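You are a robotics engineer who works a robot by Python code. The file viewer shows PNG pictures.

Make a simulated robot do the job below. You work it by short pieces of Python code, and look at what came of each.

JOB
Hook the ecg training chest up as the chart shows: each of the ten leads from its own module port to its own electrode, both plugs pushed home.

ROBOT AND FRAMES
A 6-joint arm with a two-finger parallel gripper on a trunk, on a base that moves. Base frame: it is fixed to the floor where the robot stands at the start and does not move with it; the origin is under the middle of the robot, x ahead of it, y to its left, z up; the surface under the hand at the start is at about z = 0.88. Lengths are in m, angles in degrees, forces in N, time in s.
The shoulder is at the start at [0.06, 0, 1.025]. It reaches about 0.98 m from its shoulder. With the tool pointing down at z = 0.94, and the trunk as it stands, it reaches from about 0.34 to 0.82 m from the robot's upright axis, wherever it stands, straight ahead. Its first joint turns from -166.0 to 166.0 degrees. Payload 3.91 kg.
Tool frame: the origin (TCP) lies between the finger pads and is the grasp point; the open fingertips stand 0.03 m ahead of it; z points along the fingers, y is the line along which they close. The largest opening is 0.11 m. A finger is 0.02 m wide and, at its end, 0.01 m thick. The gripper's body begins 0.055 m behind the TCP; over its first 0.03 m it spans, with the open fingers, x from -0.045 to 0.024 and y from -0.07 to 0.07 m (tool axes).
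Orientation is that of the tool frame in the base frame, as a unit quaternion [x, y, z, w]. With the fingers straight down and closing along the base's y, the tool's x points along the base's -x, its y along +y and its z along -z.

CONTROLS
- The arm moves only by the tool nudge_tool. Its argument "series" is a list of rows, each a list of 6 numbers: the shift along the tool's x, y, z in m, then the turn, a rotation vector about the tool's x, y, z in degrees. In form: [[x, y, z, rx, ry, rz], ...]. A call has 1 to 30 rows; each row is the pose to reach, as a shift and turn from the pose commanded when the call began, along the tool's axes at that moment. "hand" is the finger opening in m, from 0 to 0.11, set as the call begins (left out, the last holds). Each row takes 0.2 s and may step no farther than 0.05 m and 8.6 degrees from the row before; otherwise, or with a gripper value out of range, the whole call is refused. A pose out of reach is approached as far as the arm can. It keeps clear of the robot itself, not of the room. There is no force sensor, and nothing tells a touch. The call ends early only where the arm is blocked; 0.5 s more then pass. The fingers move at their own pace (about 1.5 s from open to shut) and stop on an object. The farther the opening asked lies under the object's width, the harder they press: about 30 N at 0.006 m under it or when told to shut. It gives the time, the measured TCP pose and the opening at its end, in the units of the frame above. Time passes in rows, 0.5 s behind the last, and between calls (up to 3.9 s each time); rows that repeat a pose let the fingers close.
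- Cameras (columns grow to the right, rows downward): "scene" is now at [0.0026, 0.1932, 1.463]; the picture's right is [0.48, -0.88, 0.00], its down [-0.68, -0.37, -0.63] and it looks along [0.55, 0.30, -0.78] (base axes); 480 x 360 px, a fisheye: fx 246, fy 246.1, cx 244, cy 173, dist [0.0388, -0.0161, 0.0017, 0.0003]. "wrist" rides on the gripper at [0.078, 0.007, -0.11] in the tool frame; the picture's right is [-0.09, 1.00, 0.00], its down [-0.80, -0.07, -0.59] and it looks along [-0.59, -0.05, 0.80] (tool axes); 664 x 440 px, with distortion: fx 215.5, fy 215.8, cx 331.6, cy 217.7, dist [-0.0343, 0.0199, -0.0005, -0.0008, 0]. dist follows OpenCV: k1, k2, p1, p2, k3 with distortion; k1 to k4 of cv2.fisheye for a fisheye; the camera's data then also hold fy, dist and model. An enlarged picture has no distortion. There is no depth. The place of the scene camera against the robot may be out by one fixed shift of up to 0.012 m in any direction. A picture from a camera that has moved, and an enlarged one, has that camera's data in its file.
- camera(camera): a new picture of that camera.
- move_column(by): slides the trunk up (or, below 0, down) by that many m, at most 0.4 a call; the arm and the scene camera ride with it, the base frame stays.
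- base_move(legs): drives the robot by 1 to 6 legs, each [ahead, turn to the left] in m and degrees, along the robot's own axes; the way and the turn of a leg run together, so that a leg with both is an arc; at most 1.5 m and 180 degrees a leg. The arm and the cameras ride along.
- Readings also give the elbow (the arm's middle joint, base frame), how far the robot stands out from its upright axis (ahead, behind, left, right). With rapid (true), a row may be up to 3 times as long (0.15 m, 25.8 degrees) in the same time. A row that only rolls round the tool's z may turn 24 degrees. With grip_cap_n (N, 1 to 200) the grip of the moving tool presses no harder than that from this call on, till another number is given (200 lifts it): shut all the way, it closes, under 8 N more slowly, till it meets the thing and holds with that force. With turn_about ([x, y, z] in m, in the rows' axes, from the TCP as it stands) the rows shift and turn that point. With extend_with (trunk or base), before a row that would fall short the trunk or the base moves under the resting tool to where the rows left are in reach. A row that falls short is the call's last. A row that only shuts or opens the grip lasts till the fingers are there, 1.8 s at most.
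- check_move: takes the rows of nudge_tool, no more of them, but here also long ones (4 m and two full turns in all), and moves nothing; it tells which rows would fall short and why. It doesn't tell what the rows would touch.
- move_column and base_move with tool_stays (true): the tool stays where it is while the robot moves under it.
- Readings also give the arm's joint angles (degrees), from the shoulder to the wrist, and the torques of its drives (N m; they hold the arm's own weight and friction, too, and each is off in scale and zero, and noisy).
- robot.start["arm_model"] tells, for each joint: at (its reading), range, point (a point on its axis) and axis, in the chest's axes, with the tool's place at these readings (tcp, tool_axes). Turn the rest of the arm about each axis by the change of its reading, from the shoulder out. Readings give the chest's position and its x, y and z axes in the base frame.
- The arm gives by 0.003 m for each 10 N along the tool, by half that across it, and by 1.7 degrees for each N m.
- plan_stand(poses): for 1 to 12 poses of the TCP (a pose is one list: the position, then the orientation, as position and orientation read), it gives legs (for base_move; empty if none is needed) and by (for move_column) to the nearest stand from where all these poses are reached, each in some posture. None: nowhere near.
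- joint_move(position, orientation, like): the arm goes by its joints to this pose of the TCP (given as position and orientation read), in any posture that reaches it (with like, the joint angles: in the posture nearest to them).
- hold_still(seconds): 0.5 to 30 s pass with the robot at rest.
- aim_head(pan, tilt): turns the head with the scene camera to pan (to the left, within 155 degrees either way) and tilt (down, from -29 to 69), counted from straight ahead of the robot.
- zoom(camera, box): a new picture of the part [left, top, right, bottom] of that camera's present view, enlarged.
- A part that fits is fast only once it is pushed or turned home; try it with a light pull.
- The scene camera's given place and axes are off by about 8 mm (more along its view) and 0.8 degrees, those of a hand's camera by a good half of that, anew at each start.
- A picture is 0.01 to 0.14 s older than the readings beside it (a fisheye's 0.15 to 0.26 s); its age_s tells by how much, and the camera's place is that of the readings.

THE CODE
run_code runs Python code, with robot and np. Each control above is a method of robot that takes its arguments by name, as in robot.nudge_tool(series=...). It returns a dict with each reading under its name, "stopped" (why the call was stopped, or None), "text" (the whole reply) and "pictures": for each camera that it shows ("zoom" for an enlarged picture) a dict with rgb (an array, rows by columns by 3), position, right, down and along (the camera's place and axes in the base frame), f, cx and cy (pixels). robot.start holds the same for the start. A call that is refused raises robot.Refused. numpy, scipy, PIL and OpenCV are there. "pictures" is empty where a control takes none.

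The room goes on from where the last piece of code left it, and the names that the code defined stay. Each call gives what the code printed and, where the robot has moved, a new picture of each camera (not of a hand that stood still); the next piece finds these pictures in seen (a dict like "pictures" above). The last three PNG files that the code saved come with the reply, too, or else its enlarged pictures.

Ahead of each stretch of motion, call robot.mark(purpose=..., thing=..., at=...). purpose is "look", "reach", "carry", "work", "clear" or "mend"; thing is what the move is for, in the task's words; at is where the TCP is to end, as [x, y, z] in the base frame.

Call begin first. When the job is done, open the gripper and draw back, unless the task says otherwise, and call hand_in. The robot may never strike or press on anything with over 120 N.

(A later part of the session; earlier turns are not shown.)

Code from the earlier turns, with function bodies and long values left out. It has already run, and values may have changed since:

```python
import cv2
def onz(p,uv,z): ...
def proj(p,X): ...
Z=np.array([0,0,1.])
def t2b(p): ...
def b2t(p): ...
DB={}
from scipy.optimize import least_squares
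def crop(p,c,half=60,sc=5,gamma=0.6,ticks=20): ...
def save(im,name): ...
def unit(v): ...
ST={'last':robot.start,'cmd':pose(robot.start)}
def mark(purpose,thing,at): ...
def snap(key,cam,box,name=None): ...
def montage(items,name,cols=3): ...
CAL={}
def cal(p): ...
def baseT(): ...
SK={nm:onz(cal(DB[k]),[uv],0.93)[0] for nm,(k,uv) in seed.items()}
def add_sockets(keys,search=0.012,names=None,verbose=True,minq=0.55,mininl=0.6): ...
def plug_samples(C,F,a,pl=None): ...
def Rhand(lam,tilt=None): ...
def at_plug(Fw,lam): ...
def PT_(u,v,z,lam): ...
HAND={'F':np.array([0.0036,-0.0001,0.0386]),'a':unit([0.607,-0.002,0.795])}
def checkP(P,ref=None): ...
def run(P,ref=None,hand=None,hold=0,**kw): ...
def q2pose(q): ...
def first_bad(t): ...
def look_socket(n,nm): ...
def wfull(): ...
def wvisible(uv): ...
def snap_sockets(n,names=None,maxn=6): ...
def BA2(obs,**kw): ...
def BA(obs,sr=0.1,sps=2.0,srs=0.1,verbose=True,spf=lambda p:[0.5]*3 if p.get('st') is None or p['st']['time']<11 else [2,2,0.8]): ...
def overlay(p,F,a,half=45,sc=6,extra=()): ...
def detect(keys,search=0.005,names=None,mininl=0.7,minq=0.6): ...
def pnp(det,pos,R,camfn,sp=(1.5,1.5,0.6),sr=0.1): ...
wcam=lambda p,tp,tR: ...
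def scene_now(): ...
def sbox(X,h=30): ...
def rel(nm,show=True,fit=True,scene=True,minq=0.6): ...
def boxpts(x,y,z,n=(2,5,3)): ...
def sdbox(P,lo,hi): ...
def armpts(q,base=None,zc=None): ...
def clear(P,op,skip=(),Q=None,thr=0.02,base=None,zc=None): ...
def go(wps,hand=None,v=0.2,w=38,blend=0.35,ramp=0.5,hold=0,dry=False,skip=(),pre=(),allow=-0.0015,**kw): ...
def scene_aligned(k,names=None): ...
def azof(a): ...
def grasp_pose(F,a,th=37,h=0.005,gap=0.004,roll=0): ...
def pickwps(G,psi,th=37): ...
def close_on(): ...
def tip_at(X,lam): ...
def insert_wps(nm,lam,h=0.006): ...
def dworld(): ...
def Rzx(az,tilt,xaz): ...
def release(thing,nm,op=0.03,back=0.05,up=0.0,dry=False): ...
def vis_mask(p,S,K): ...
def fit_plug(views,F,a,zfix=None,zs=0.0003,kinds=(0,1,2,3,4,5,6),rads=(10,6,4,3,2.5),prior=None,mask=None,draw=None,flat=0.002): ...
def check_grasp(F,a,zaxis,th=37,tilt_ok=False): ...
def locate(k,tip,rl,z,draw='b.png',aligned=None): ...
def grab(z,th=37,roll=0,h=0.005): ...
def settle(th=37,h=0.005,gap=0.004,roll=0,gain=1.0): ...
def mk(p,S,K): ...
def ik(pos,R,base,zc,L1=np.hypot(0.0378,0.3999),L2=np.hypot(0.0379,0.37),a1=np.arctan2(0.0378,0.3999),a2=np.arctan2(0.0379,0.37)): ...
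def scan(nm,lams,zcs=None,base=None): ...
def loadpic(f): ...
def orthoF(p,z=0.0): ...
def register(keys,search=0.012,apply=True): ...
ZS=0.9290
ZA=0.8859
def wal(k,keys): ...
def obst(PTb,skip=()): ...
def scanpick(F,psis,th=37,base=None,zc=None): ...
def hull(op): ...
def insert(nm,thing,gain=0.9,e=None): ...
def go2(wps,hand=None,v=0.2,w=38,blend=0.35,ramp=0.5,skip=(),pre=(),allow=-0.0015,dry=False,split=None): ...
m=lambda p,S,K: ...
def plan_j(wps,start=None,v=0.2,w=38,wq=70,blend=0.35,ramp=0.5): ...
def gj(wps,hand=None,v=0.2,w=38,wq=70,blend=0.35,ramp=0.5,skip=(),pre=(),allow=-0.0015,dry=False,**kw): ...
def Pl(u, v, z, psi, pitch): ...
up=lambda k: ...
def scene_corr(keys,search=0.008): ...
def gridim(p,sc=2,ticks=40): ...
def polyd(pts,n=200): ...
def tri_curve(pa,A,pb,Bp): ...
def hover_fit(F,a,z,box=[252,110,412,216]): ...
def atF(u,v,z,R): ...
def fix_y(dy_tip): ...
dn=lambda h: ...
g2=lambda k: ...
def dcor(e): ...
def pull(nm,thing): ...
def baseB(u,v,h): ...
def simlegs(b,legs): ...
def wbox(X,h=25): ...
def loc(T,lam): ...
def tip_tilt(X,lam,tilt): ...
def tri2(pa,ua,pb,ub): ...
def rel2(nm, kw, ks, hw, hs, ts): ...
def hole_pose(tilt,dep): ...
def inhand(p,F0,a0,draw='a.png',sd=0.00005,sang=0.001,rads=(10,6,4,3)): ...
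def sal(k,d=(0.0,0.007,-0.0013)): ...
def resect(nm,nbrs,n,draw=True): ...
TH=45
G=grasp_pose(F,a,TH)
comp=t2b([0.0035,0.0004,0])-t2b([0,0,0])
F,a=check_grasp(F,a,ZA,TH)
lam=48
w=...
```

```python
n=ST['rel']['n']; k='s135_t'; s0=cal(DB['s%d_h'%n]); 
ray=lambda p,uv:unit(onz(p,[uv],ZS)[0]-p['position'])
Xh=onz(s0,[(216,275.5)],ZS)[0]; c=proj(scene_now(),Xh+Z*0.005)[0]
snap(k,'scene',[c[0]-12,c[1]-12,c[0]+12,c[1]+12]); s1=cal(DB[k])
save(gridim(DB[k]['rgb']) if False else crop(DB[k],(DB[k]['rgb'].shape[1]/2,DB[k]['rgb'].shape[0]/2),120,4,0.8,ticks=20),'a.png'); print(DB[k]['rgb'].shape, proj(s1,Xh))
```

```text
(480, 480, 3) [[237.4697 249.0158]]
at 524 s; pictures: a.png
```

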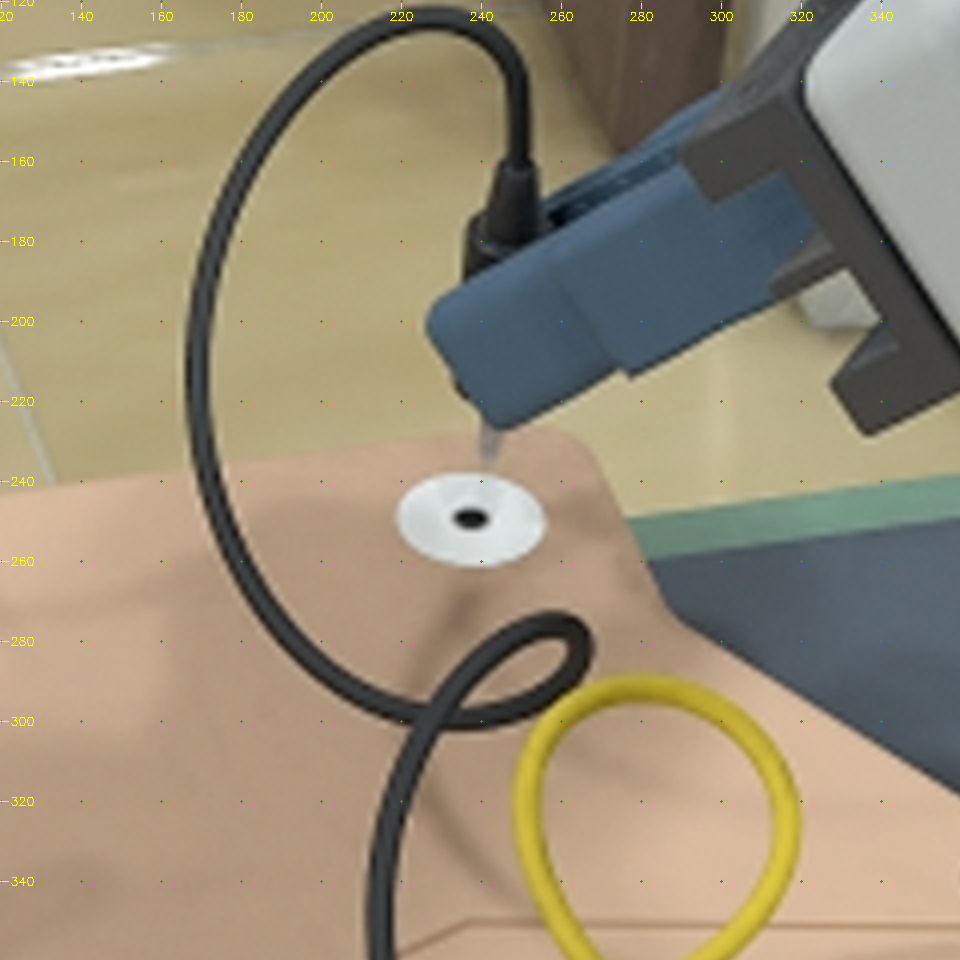

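```python
tp,tR=ST['rel']['tp'],ST['rel']['tR']; Cw=tp+tR@CAL['TC']; d=unit(Cw-SK['eN']); e0=ST['rel']['e']
Xh=onz(s1,[(237.3,249.3)],ZS)[0]
f=lambda s:(proj(s1,Xh+e0+d*s[0]/1000)[0]-np.array([241.7,235.3]))
so=least_squares(f,[0.0]); e3=e0+d*so.x[0]/1000; print(so.x,so.fun,b2t(e3)*1000,b2t(d))
# ring size check in the wrist picture
wv=wcam(DB['w%d_h'%n],tp,tR); print('range',np.linalg.norm(Cw-SK['eN']),'f',wv['f'])
for kk in [k_ for k_ in DB if k_.startswith('w') and k_.endswith('_h')][-3:]: print(kk)
```

```text
[1.4737] [0.0081 0.1015] [-1.7745  2.4508  8.1834] [0.6227 0.6483 0.4381]
range 0.16441420911291255 f 1291.1
w130_h
w131_h
w135_h
at 524 s; pictures: none, as the robot has not moved
```

```python
insert('eN','lead N plug in electrode N',gain=0.8,e=e3)
```

```text
t 525.1 stop None tcpT [0.4249 0.6516 0.9673] err(mm,T) [-2.   1.9  3.2] rot err [-0.21  0.14  0.3 ] open 0.0114 zc 1.1545 q [22.9, 71.7, 0.0, 45.0, 52.0, 59.1, -97.6] tau [0.82, -31.37, 0.07, -7.75, 0.44, -0.64, -0.02]
   depth after first feed 5.1 mm
t 526.1 stop None tcpT [0.4248 0.6503 0.9587] err(mm,T) [-2.   0.6  7.5] rot err [-0.22  0.72 -0.02] open 0.0114 zc 1.1552 q [23.0, 72.4, 0.0, 45.3, 53.0, 58.4, -98.8] tau [0.95, -24.74, 0.0, -5.01, -0.48, -0.51, -0.08]
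#136 pnp [] corr [0. 0. 0.] sd [1.5 1.5 0.6] res max 0.0 | inhand d [-0.13  0.21 -0.13] [0.    0.018 0.   ] {'med': 0.73, 'inl': 19, 'n': 26}
   TIP-HOLE mm [ -0.86  -1.8  -14.19] axis tilt [ 0.03 -0.9 ]
   seated depth corrected -13.08
#137 pnp [] corr [0. 0. 0.] sd [1.5 1.5 0.6] res max 0.0 | inhand d [-0.13  0.21 -0.12] [0.    0.018 0.   ] {'med': 0.74, 'inl': 16, 'n': 26}
   TIP-HOLE mm [ -0.86  -1.8  -14.19] axis tilt [ 0.03 -0.9 ]
Traceback (most recent call last):
  File "code226", line 1, in <module>
    insert('eN','lead N plug in electrode N',gain=0.8,e=e3)
    ~~~~~~^^^^^^^^^^^^^^^^^^^^^^^^^^^^^^^^^^^^^^^^^^^^^^^^^
  File "code102", line 15, in insert
    if dc>-0.0134: rel(nm); raise Exception('not seated')
                            ^^^^^^^^^^^^^^^^^^^^^^^^^^^^^
Exception: not seated
at 526 s; pictures: scene, wrist, a.png
```

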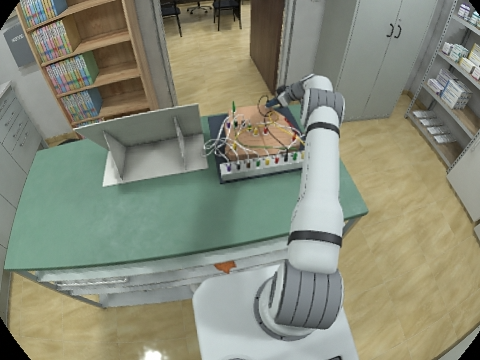

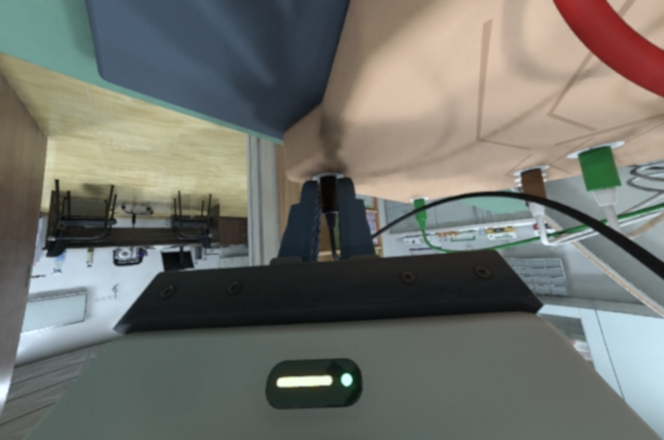

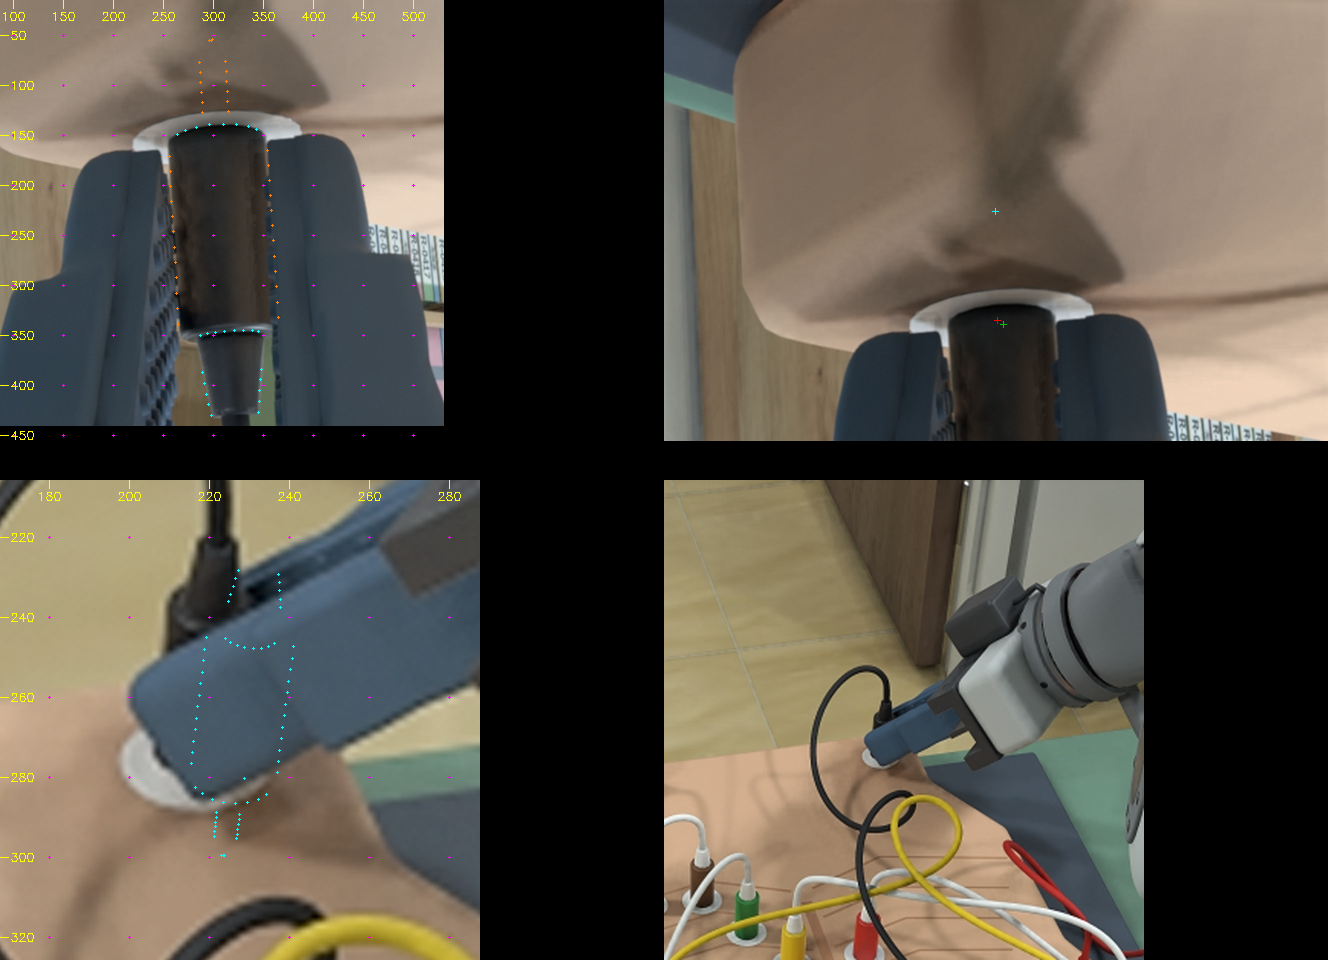

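```python
snap('w137_z','wrist',[310,163,350,190])
try:
    pull('eN','lead N plug in electrode N')
except Exception as ex: print('EXC',ex)
snap('w138_z','wrist',[310,163,350,190])
montage([DB['w137_z']['rgb'],DB['w138_z']['rgb']],'a.png',2)
for k_ in ['w137_z','w138_z']:
    im=DB[k_]['rgb'].astype(float).mean(2); H_,W_=im.shape; col=im[:,W_//2-40:W_//2+0].mean(1); g=np.gradient(col)
    up=np.argmax(g[:260]); dn=np.argmin(g[:260]); print(k_,im.shape,'ring edge',up,'face edge',dn,'gap px',dn-up,'px/mm',DB[k_]['f']/155)
```

```text
t 527.0 stop None tcpT [0.4244 0.6502 0.9589] err(mm,T) [-2.4  0.5 -0.2] rot err [-0.05  0.18  0.14] open 0.0114 zc 1.1537 q [22.9, 72.1, 0.0, 45.4, 52.3, 58.5, -98.3] tau [1.9, -35.3, 0.07, -9.52, 0.87, -0.15, 0.0]
#138 pnp [] corr [0. 0. 0.] sd [1.5 1.5 0.6] res max 0.0 | inhand d [-0.07  0.22 -0.07] [0.    0.018 0.   ] {'med': 0.73, 'inl': 14, 'n': 26}
   TIP-HOLE mm [ -0.76  -1.89 -14.27] axis tilt [ 0.6  -0.74]
   PULL: rose -0.08 mm (raw -0.08)
w137_z (441, 664) ring edge 163 face edge 198 gap px 35 px/mm 21.560645161290324
w138_z (441, 664) ring edge 159 face edge 198 gap px 39 px/mm 21.560645161290324
at 527 s; pictures: scene, wrist, a.png
```

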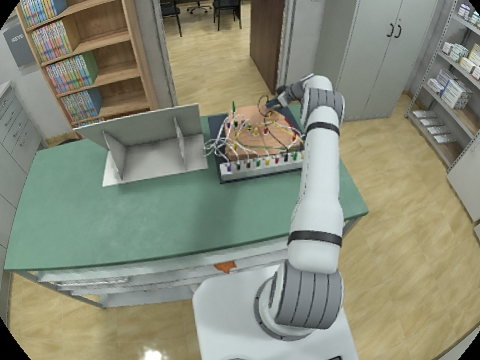

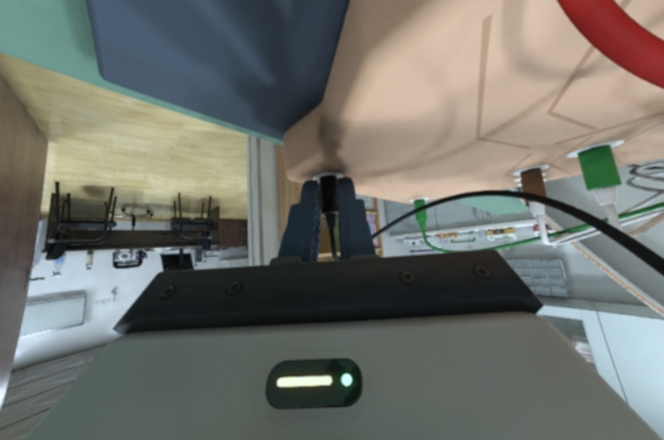

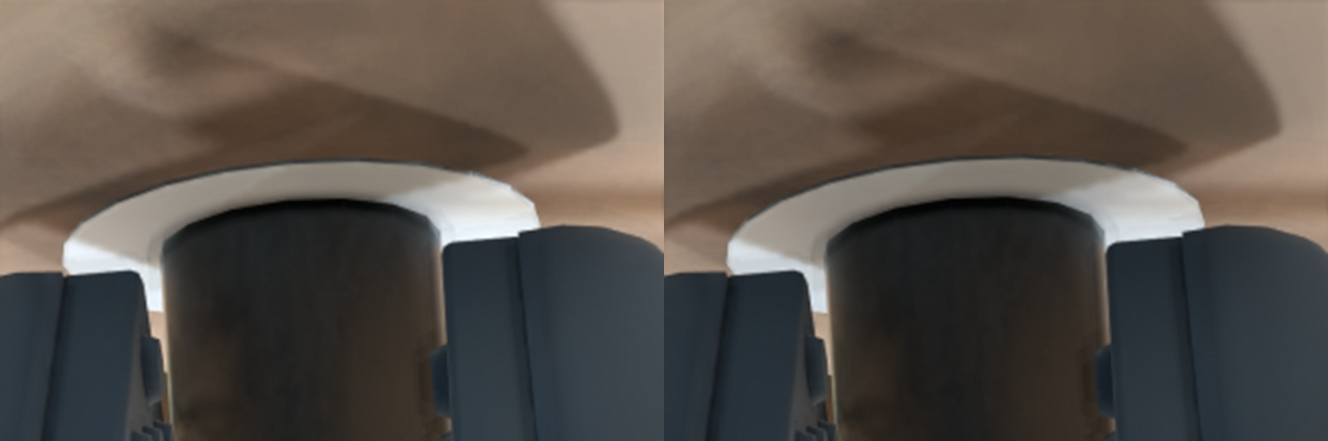

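```python
pn,Rn=ST['neutral']
wz=[(pn-Rn[:,2]*0.06,Rn),(pn-Rn[:,2]*0.13+Z*0.02,Rn),(t2b([0.60,0.82,1.13]),Rn)]
ok=gj(wz,hand=0.035,pre=[(pn,Rn)]*3,skip=['eN'],v=0.16,ramp=0.4,dry=True); print(ok)
if ok:
    mark('clear','ecg training chest',wz[-1][0])
    gj(wz,hand=0.035,pre=[(pn,Rn)]*3,skip=['eN'],v=0.16,ramp=0.4)
    snap('fin_all','scene',[200,90,330,195],'a.png')
```

```text
rows 15 ok True Dmax 0.739 end [  42.   49.   64.   47.   74. -107.] min [  23.   49.   46.   47.   58. -107.] max [ 42.  72.  64.  52.  74. -98.] step 3.1
   near: finger-chest 1.0@0
True
rows 15 ok True Dmax 0.739 end [  42.   49.   64.   47.   74. -107.] min [  23.   49.   46.   47.   58. -107.] max [ 42.  72.  64.  52.  74. -98.] step 3.1
   near: finger-chest 1.0@0
t 530.4 stop None tcpT [0.6008 0.8188 1.1322] err(mm,T) [ 0.8 -1.2  2.2] rot err [-0.06  0.24  0.05] open 0.0347 zc 1.1539 q [42.1, 49.1, 0.0, 64.1, 47.6, 74.4, -106.9] tau [0.43, -28.78, -0.06, -8.16, 0.76, 0.28, 0.0]
at 530 s; pictures: scene, wrist, a.png
```

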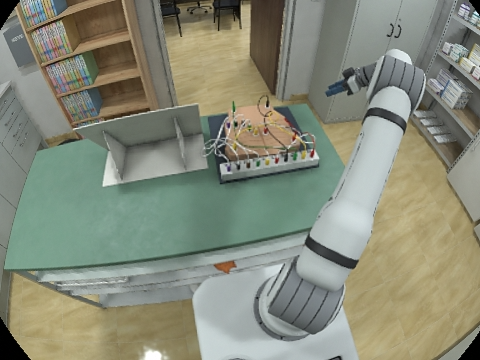

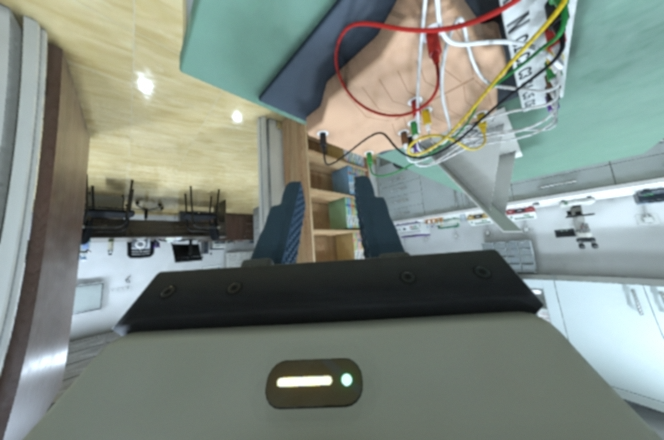

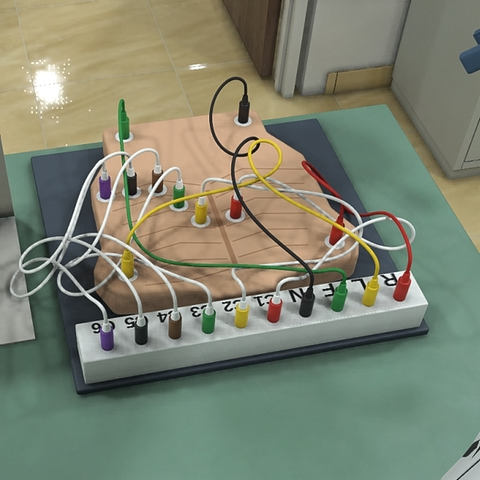

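```python
def tile(nm,cam):
    k='fin_%s_%s'%(cam,nm)
    if cam=='scene':
        c=proj(scene_now(),SK[nm]+Z*0.012+t2b([0,-0.007,0])-t2b([0,0,0]))[0]; snap(k,'scene',[c[0]-12,c[1]-12,c[0]+12,c[1]+12]); im=crop(DB[k],(240,240),64,3,0.9)
    else:
        snap(k,'wrist',wbox(SK[nm]+Z*0.012,20)); im=DB[k]['rgb'][:,112:552].copy()
    im=np.ascontiguousarray(im); cv2.putText(im,nm,(8,40),cv2.FONT_HERSHEY_SIMPLEX,1,(0,255,255),2); return im
names=['R','L','F','N','C1','C2','C3','C4','C5','C6']
montage([tile('e'+x,'scene') for x in names],'a.png',5)
montage([tile('p'+x,'scene') for x in names],'b.png',5)
print([k_ for k_ in DB if 'ch' in k_.lower() and 'chk' not in k_][:30]); print(list(DB)[:40])
```

```text
['s0_ch1', 's0_ch2', 's1_chart', 'w1_ch', 's2_ch', 's5_ch1', 's5_ch2', 's7_ch1', 's7_ch2', 's7_ch3', 's9_ch1', 's9_ch2']
['s0_mod1', 's0_mod2', 's0_ch1', 's0_ch2', 's0_c3', 's0_c6', 'w0_c3', 'w0_c6', 'w0_f1', 'w0_f2', 's0_grip', 'w0_t1', 'w0_t2', 's0_c1', 's1_chart', 'w1_t', 'w1_c6', 'w1_cc', 'w1_tc', 'w1_ch', 's1_grip', 'w1_t2', 'w2_c1', 's2_grip', 'w2_c1b', 'w2_tc', 'w2_cc', 's2_tc', 's2_cc', 's2_ch', 'w3_c1', 'w4_c1', 'w5_b1', 'w5_h', 'w5_c1', 's5_b', 's5_mod', 's5_ch1', 's5_ch2', 's5_m1']
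at 530 s; pictures: a.png, b.png
```

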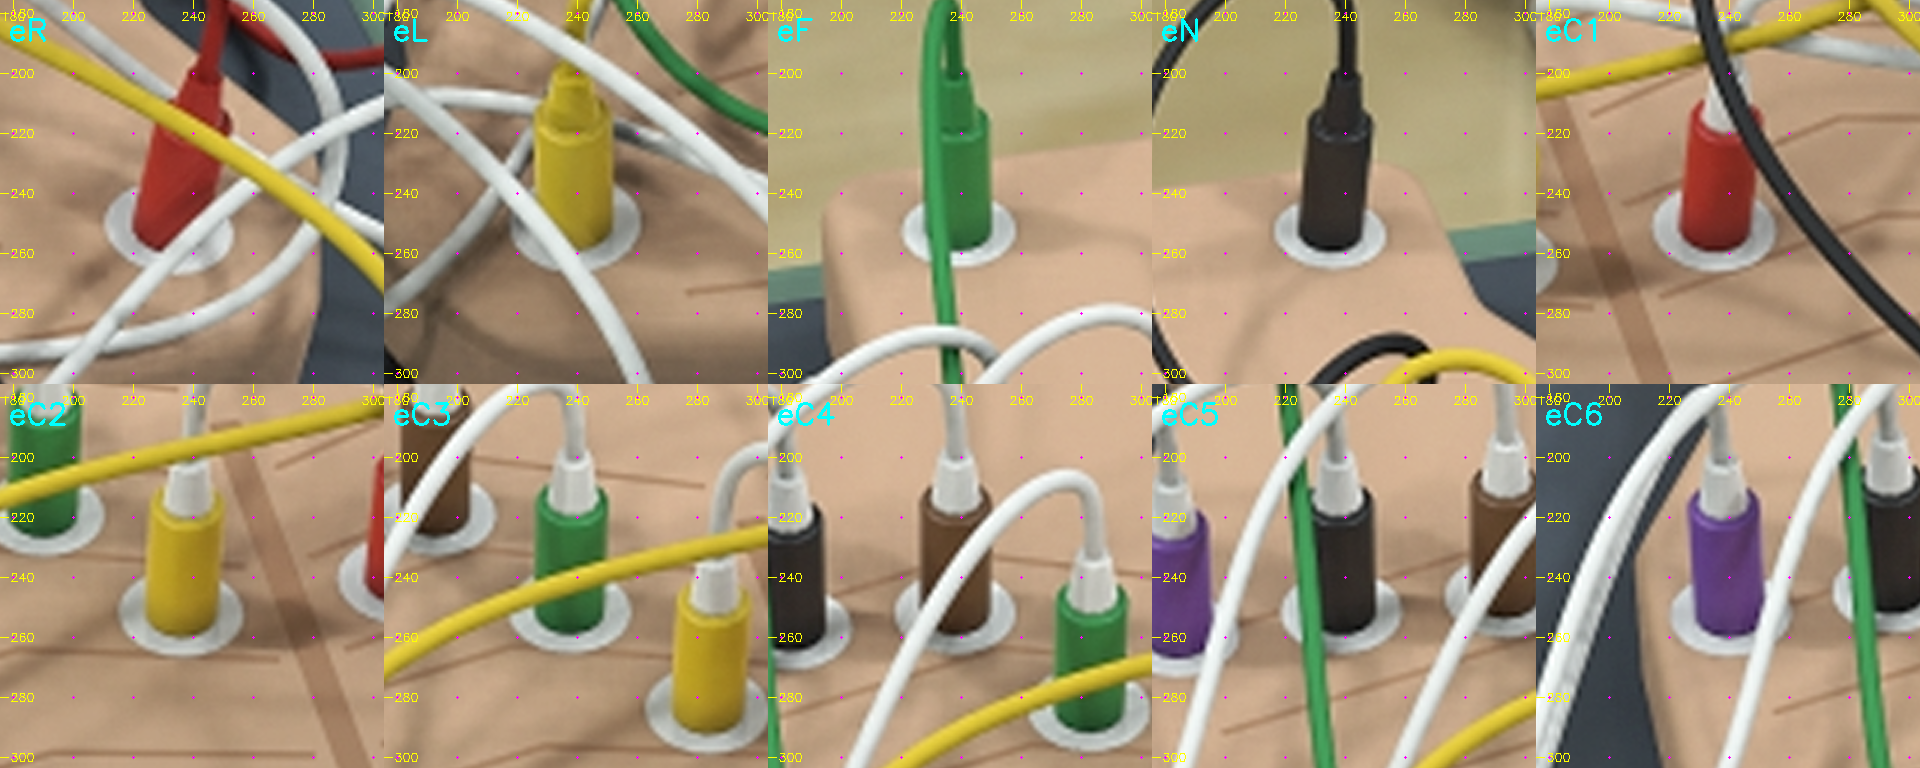

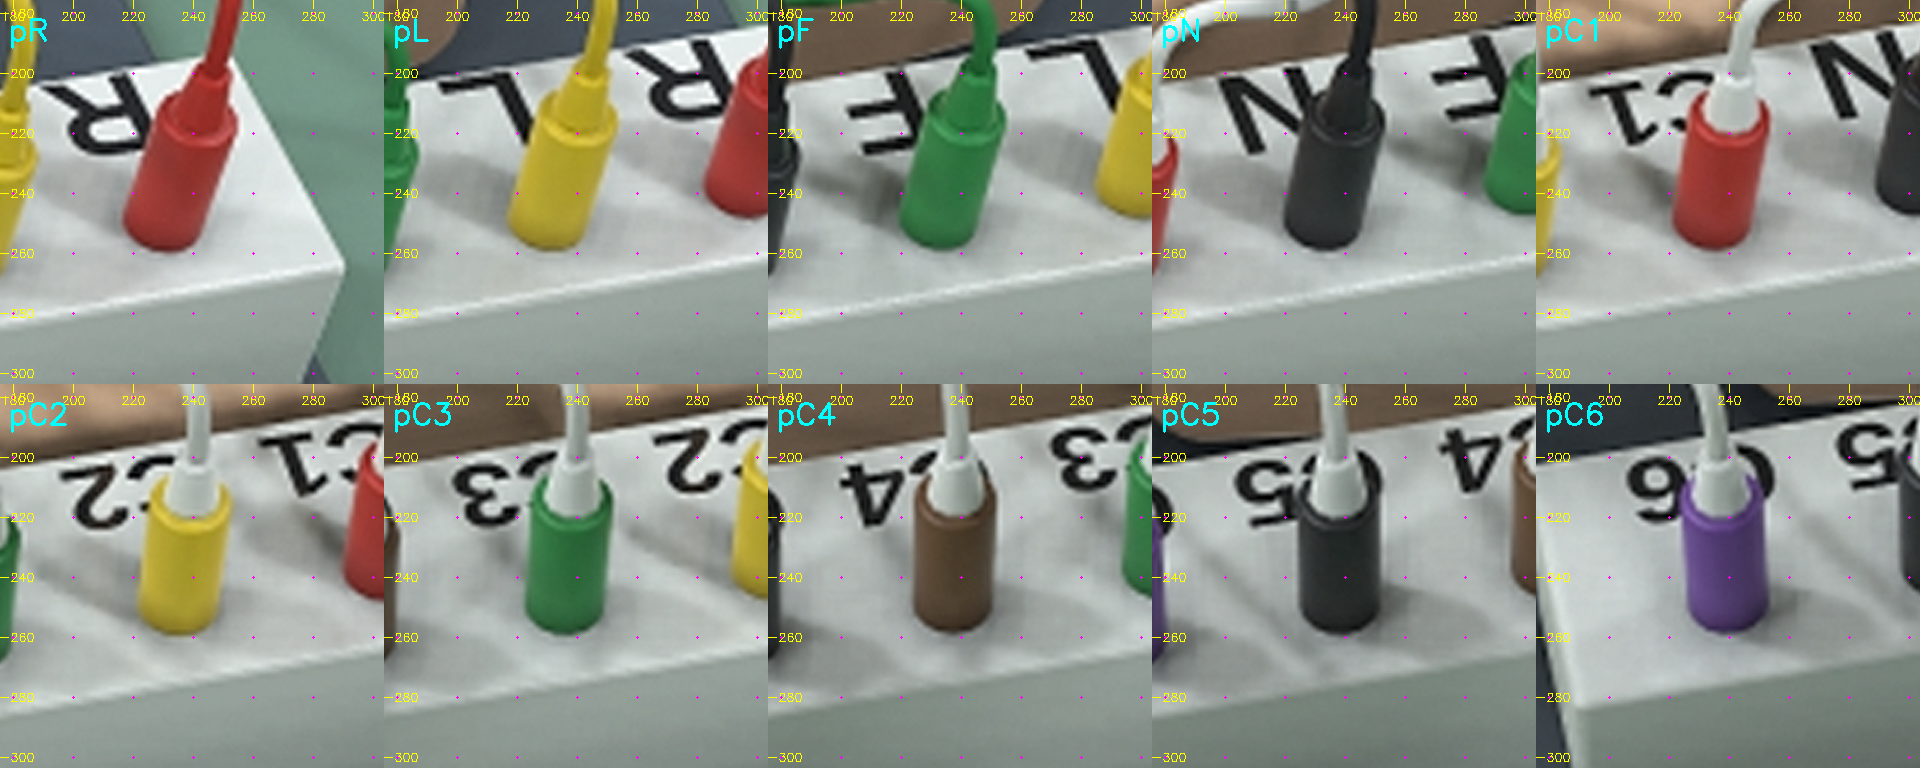

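```python
montage([cv2.resize(DB['s1_chart']['rgb'],None,fx=1.8,fy=1.8,interpolation=cv2.INTER_CUBIC),cv2.resize(np.ascontiguousarray(DB['fin_all']['rgb'][::-1,::-1]),None,fx=1.8,fy=1.8,interpolation=cv2.INTER_CUBIC)],'a.png',2)
ims=[]
for x in ['R','L','F','N','C1','C2','C3','C4']:
    try: ims.append(tile('e'+x,'wrist'))
    except Exception as ex: print(x,ex)
montage(ims,'b.png',4)
```

```text
at 530 s; pictures: a.png, b.png
```

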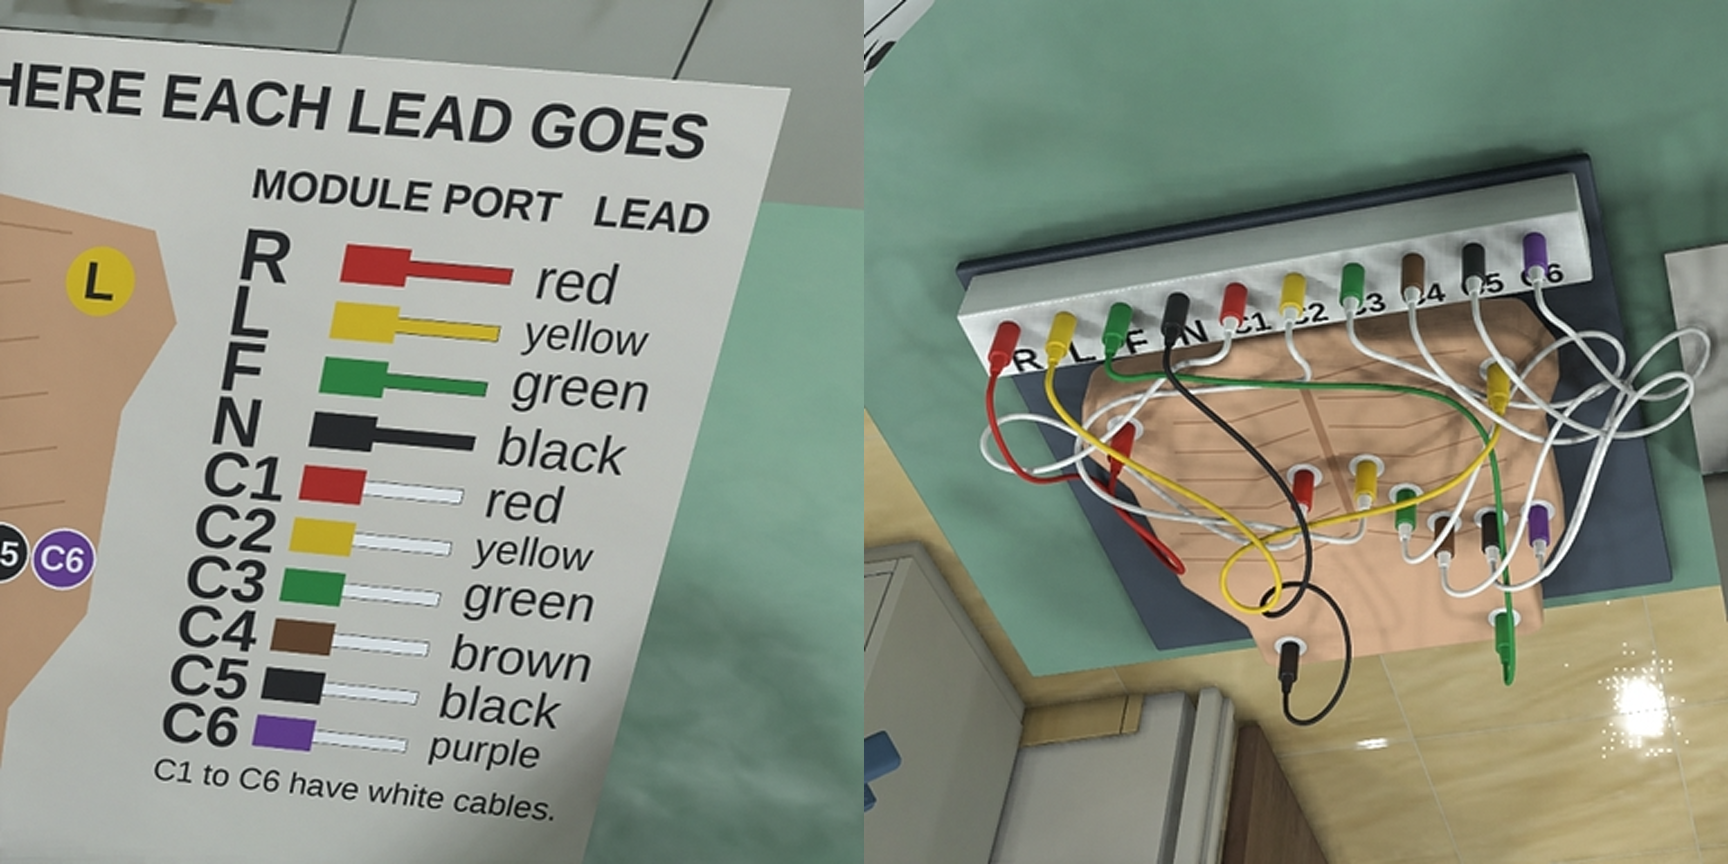

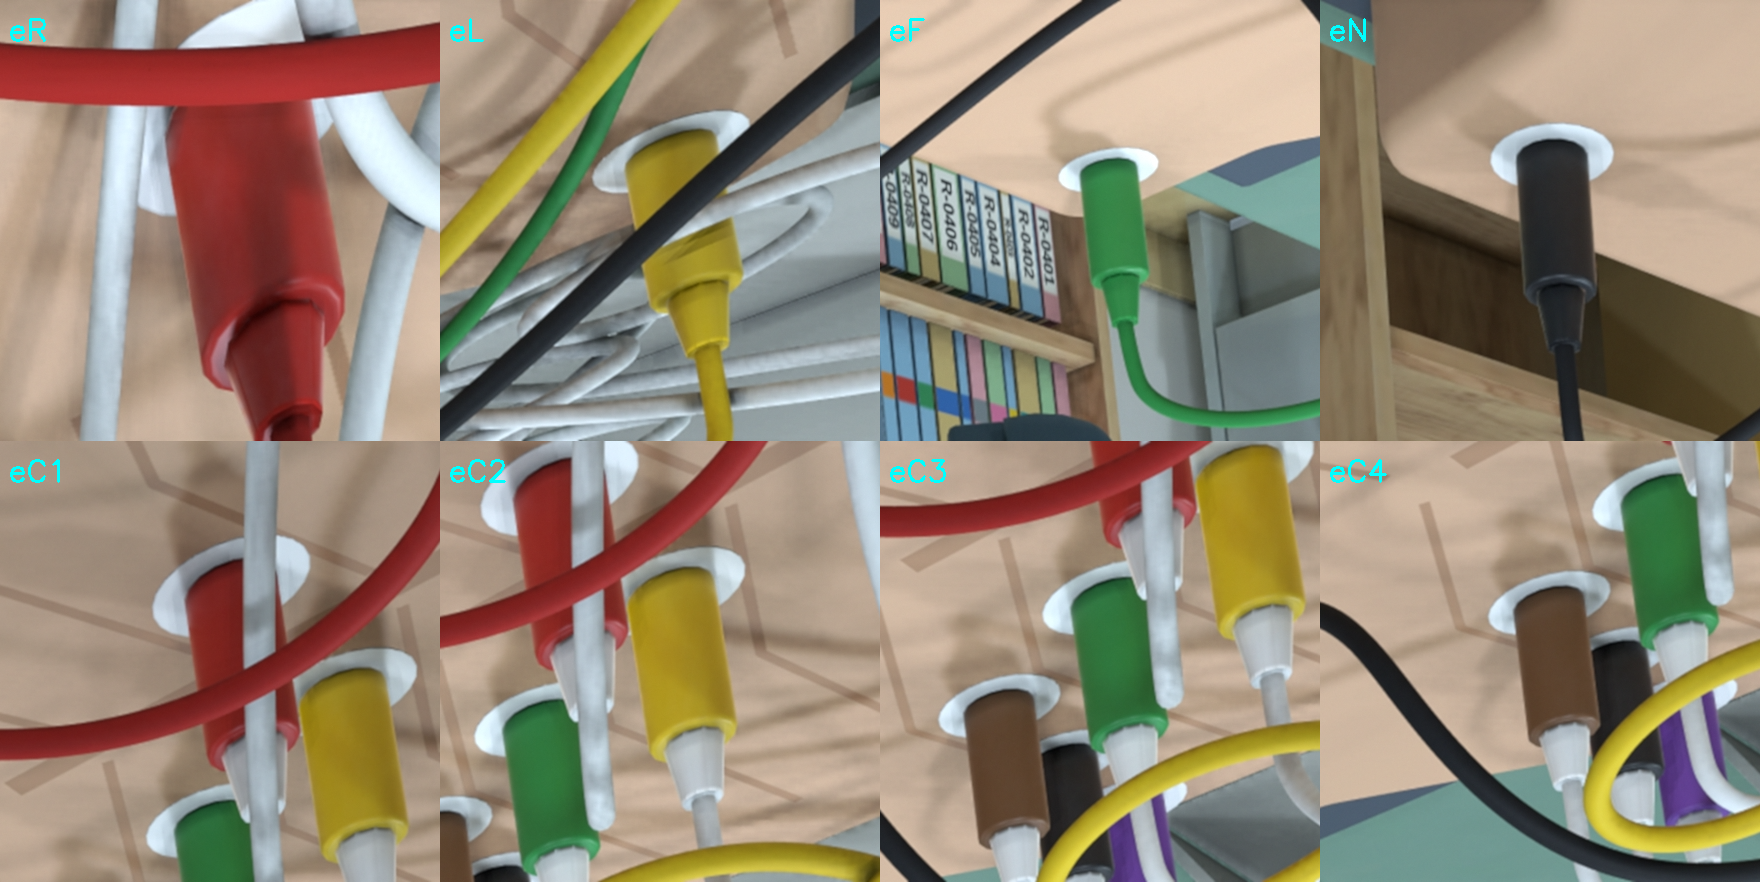

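```python
import os
print(robot.start['pictures'].keys())
ims=[cv2.resize(robot.start['pictures']['scene']['rgb'],None,fx=2,fy=2,interpolation=cv2.INTER_CUBIC)]
for k_ in ['s0_ch1','s0_ch2','w1_ch','s2_ch']: ims.append(DB[k_]['rgb'])
montage(ims[1:],'a.png',2); save(ims[0],'b.png')
print(sorted(f for f in os.listdir('.') if f.endswith('.png'))[:40])
```

```text
dict_keys(['scene', 'wrist'])
['a.png', 'b.png', 'b0.png', 'b1.png', 'b2.png', 'b3.png', 'c.png', 'floor.png', 'o.png', 'zg.png', 'zw.png']
at 530 s; pictures: a.png, b.png
```

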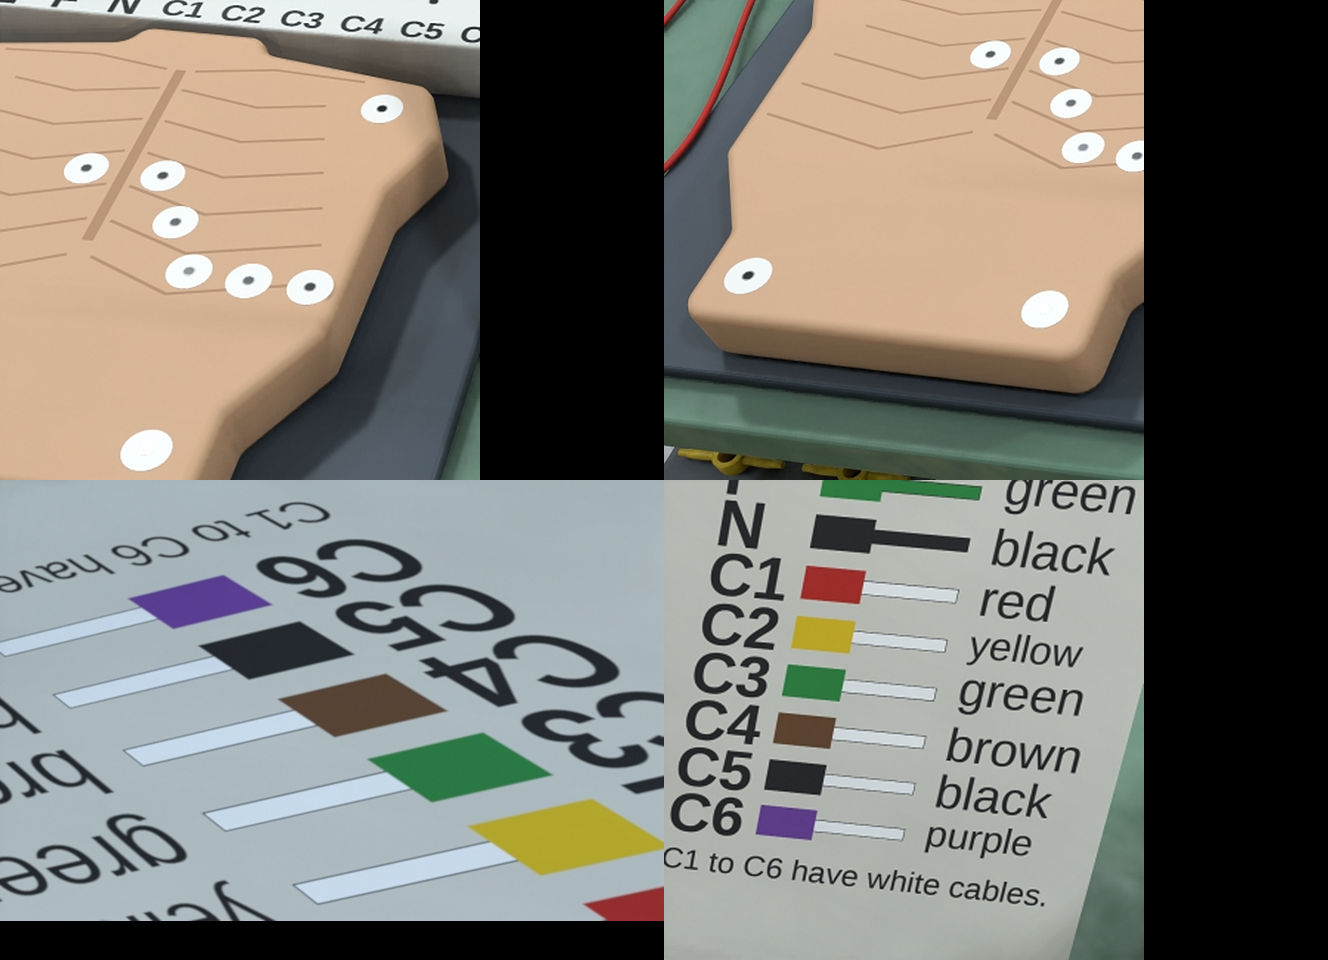

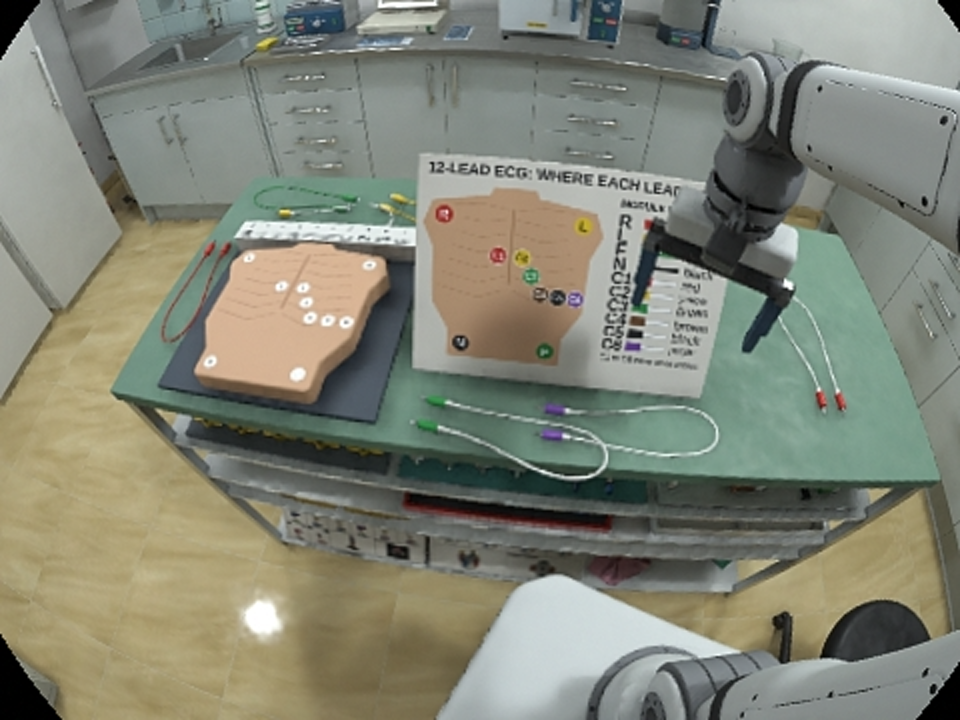

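Request:
hand_in()

```text
Handed in.
```

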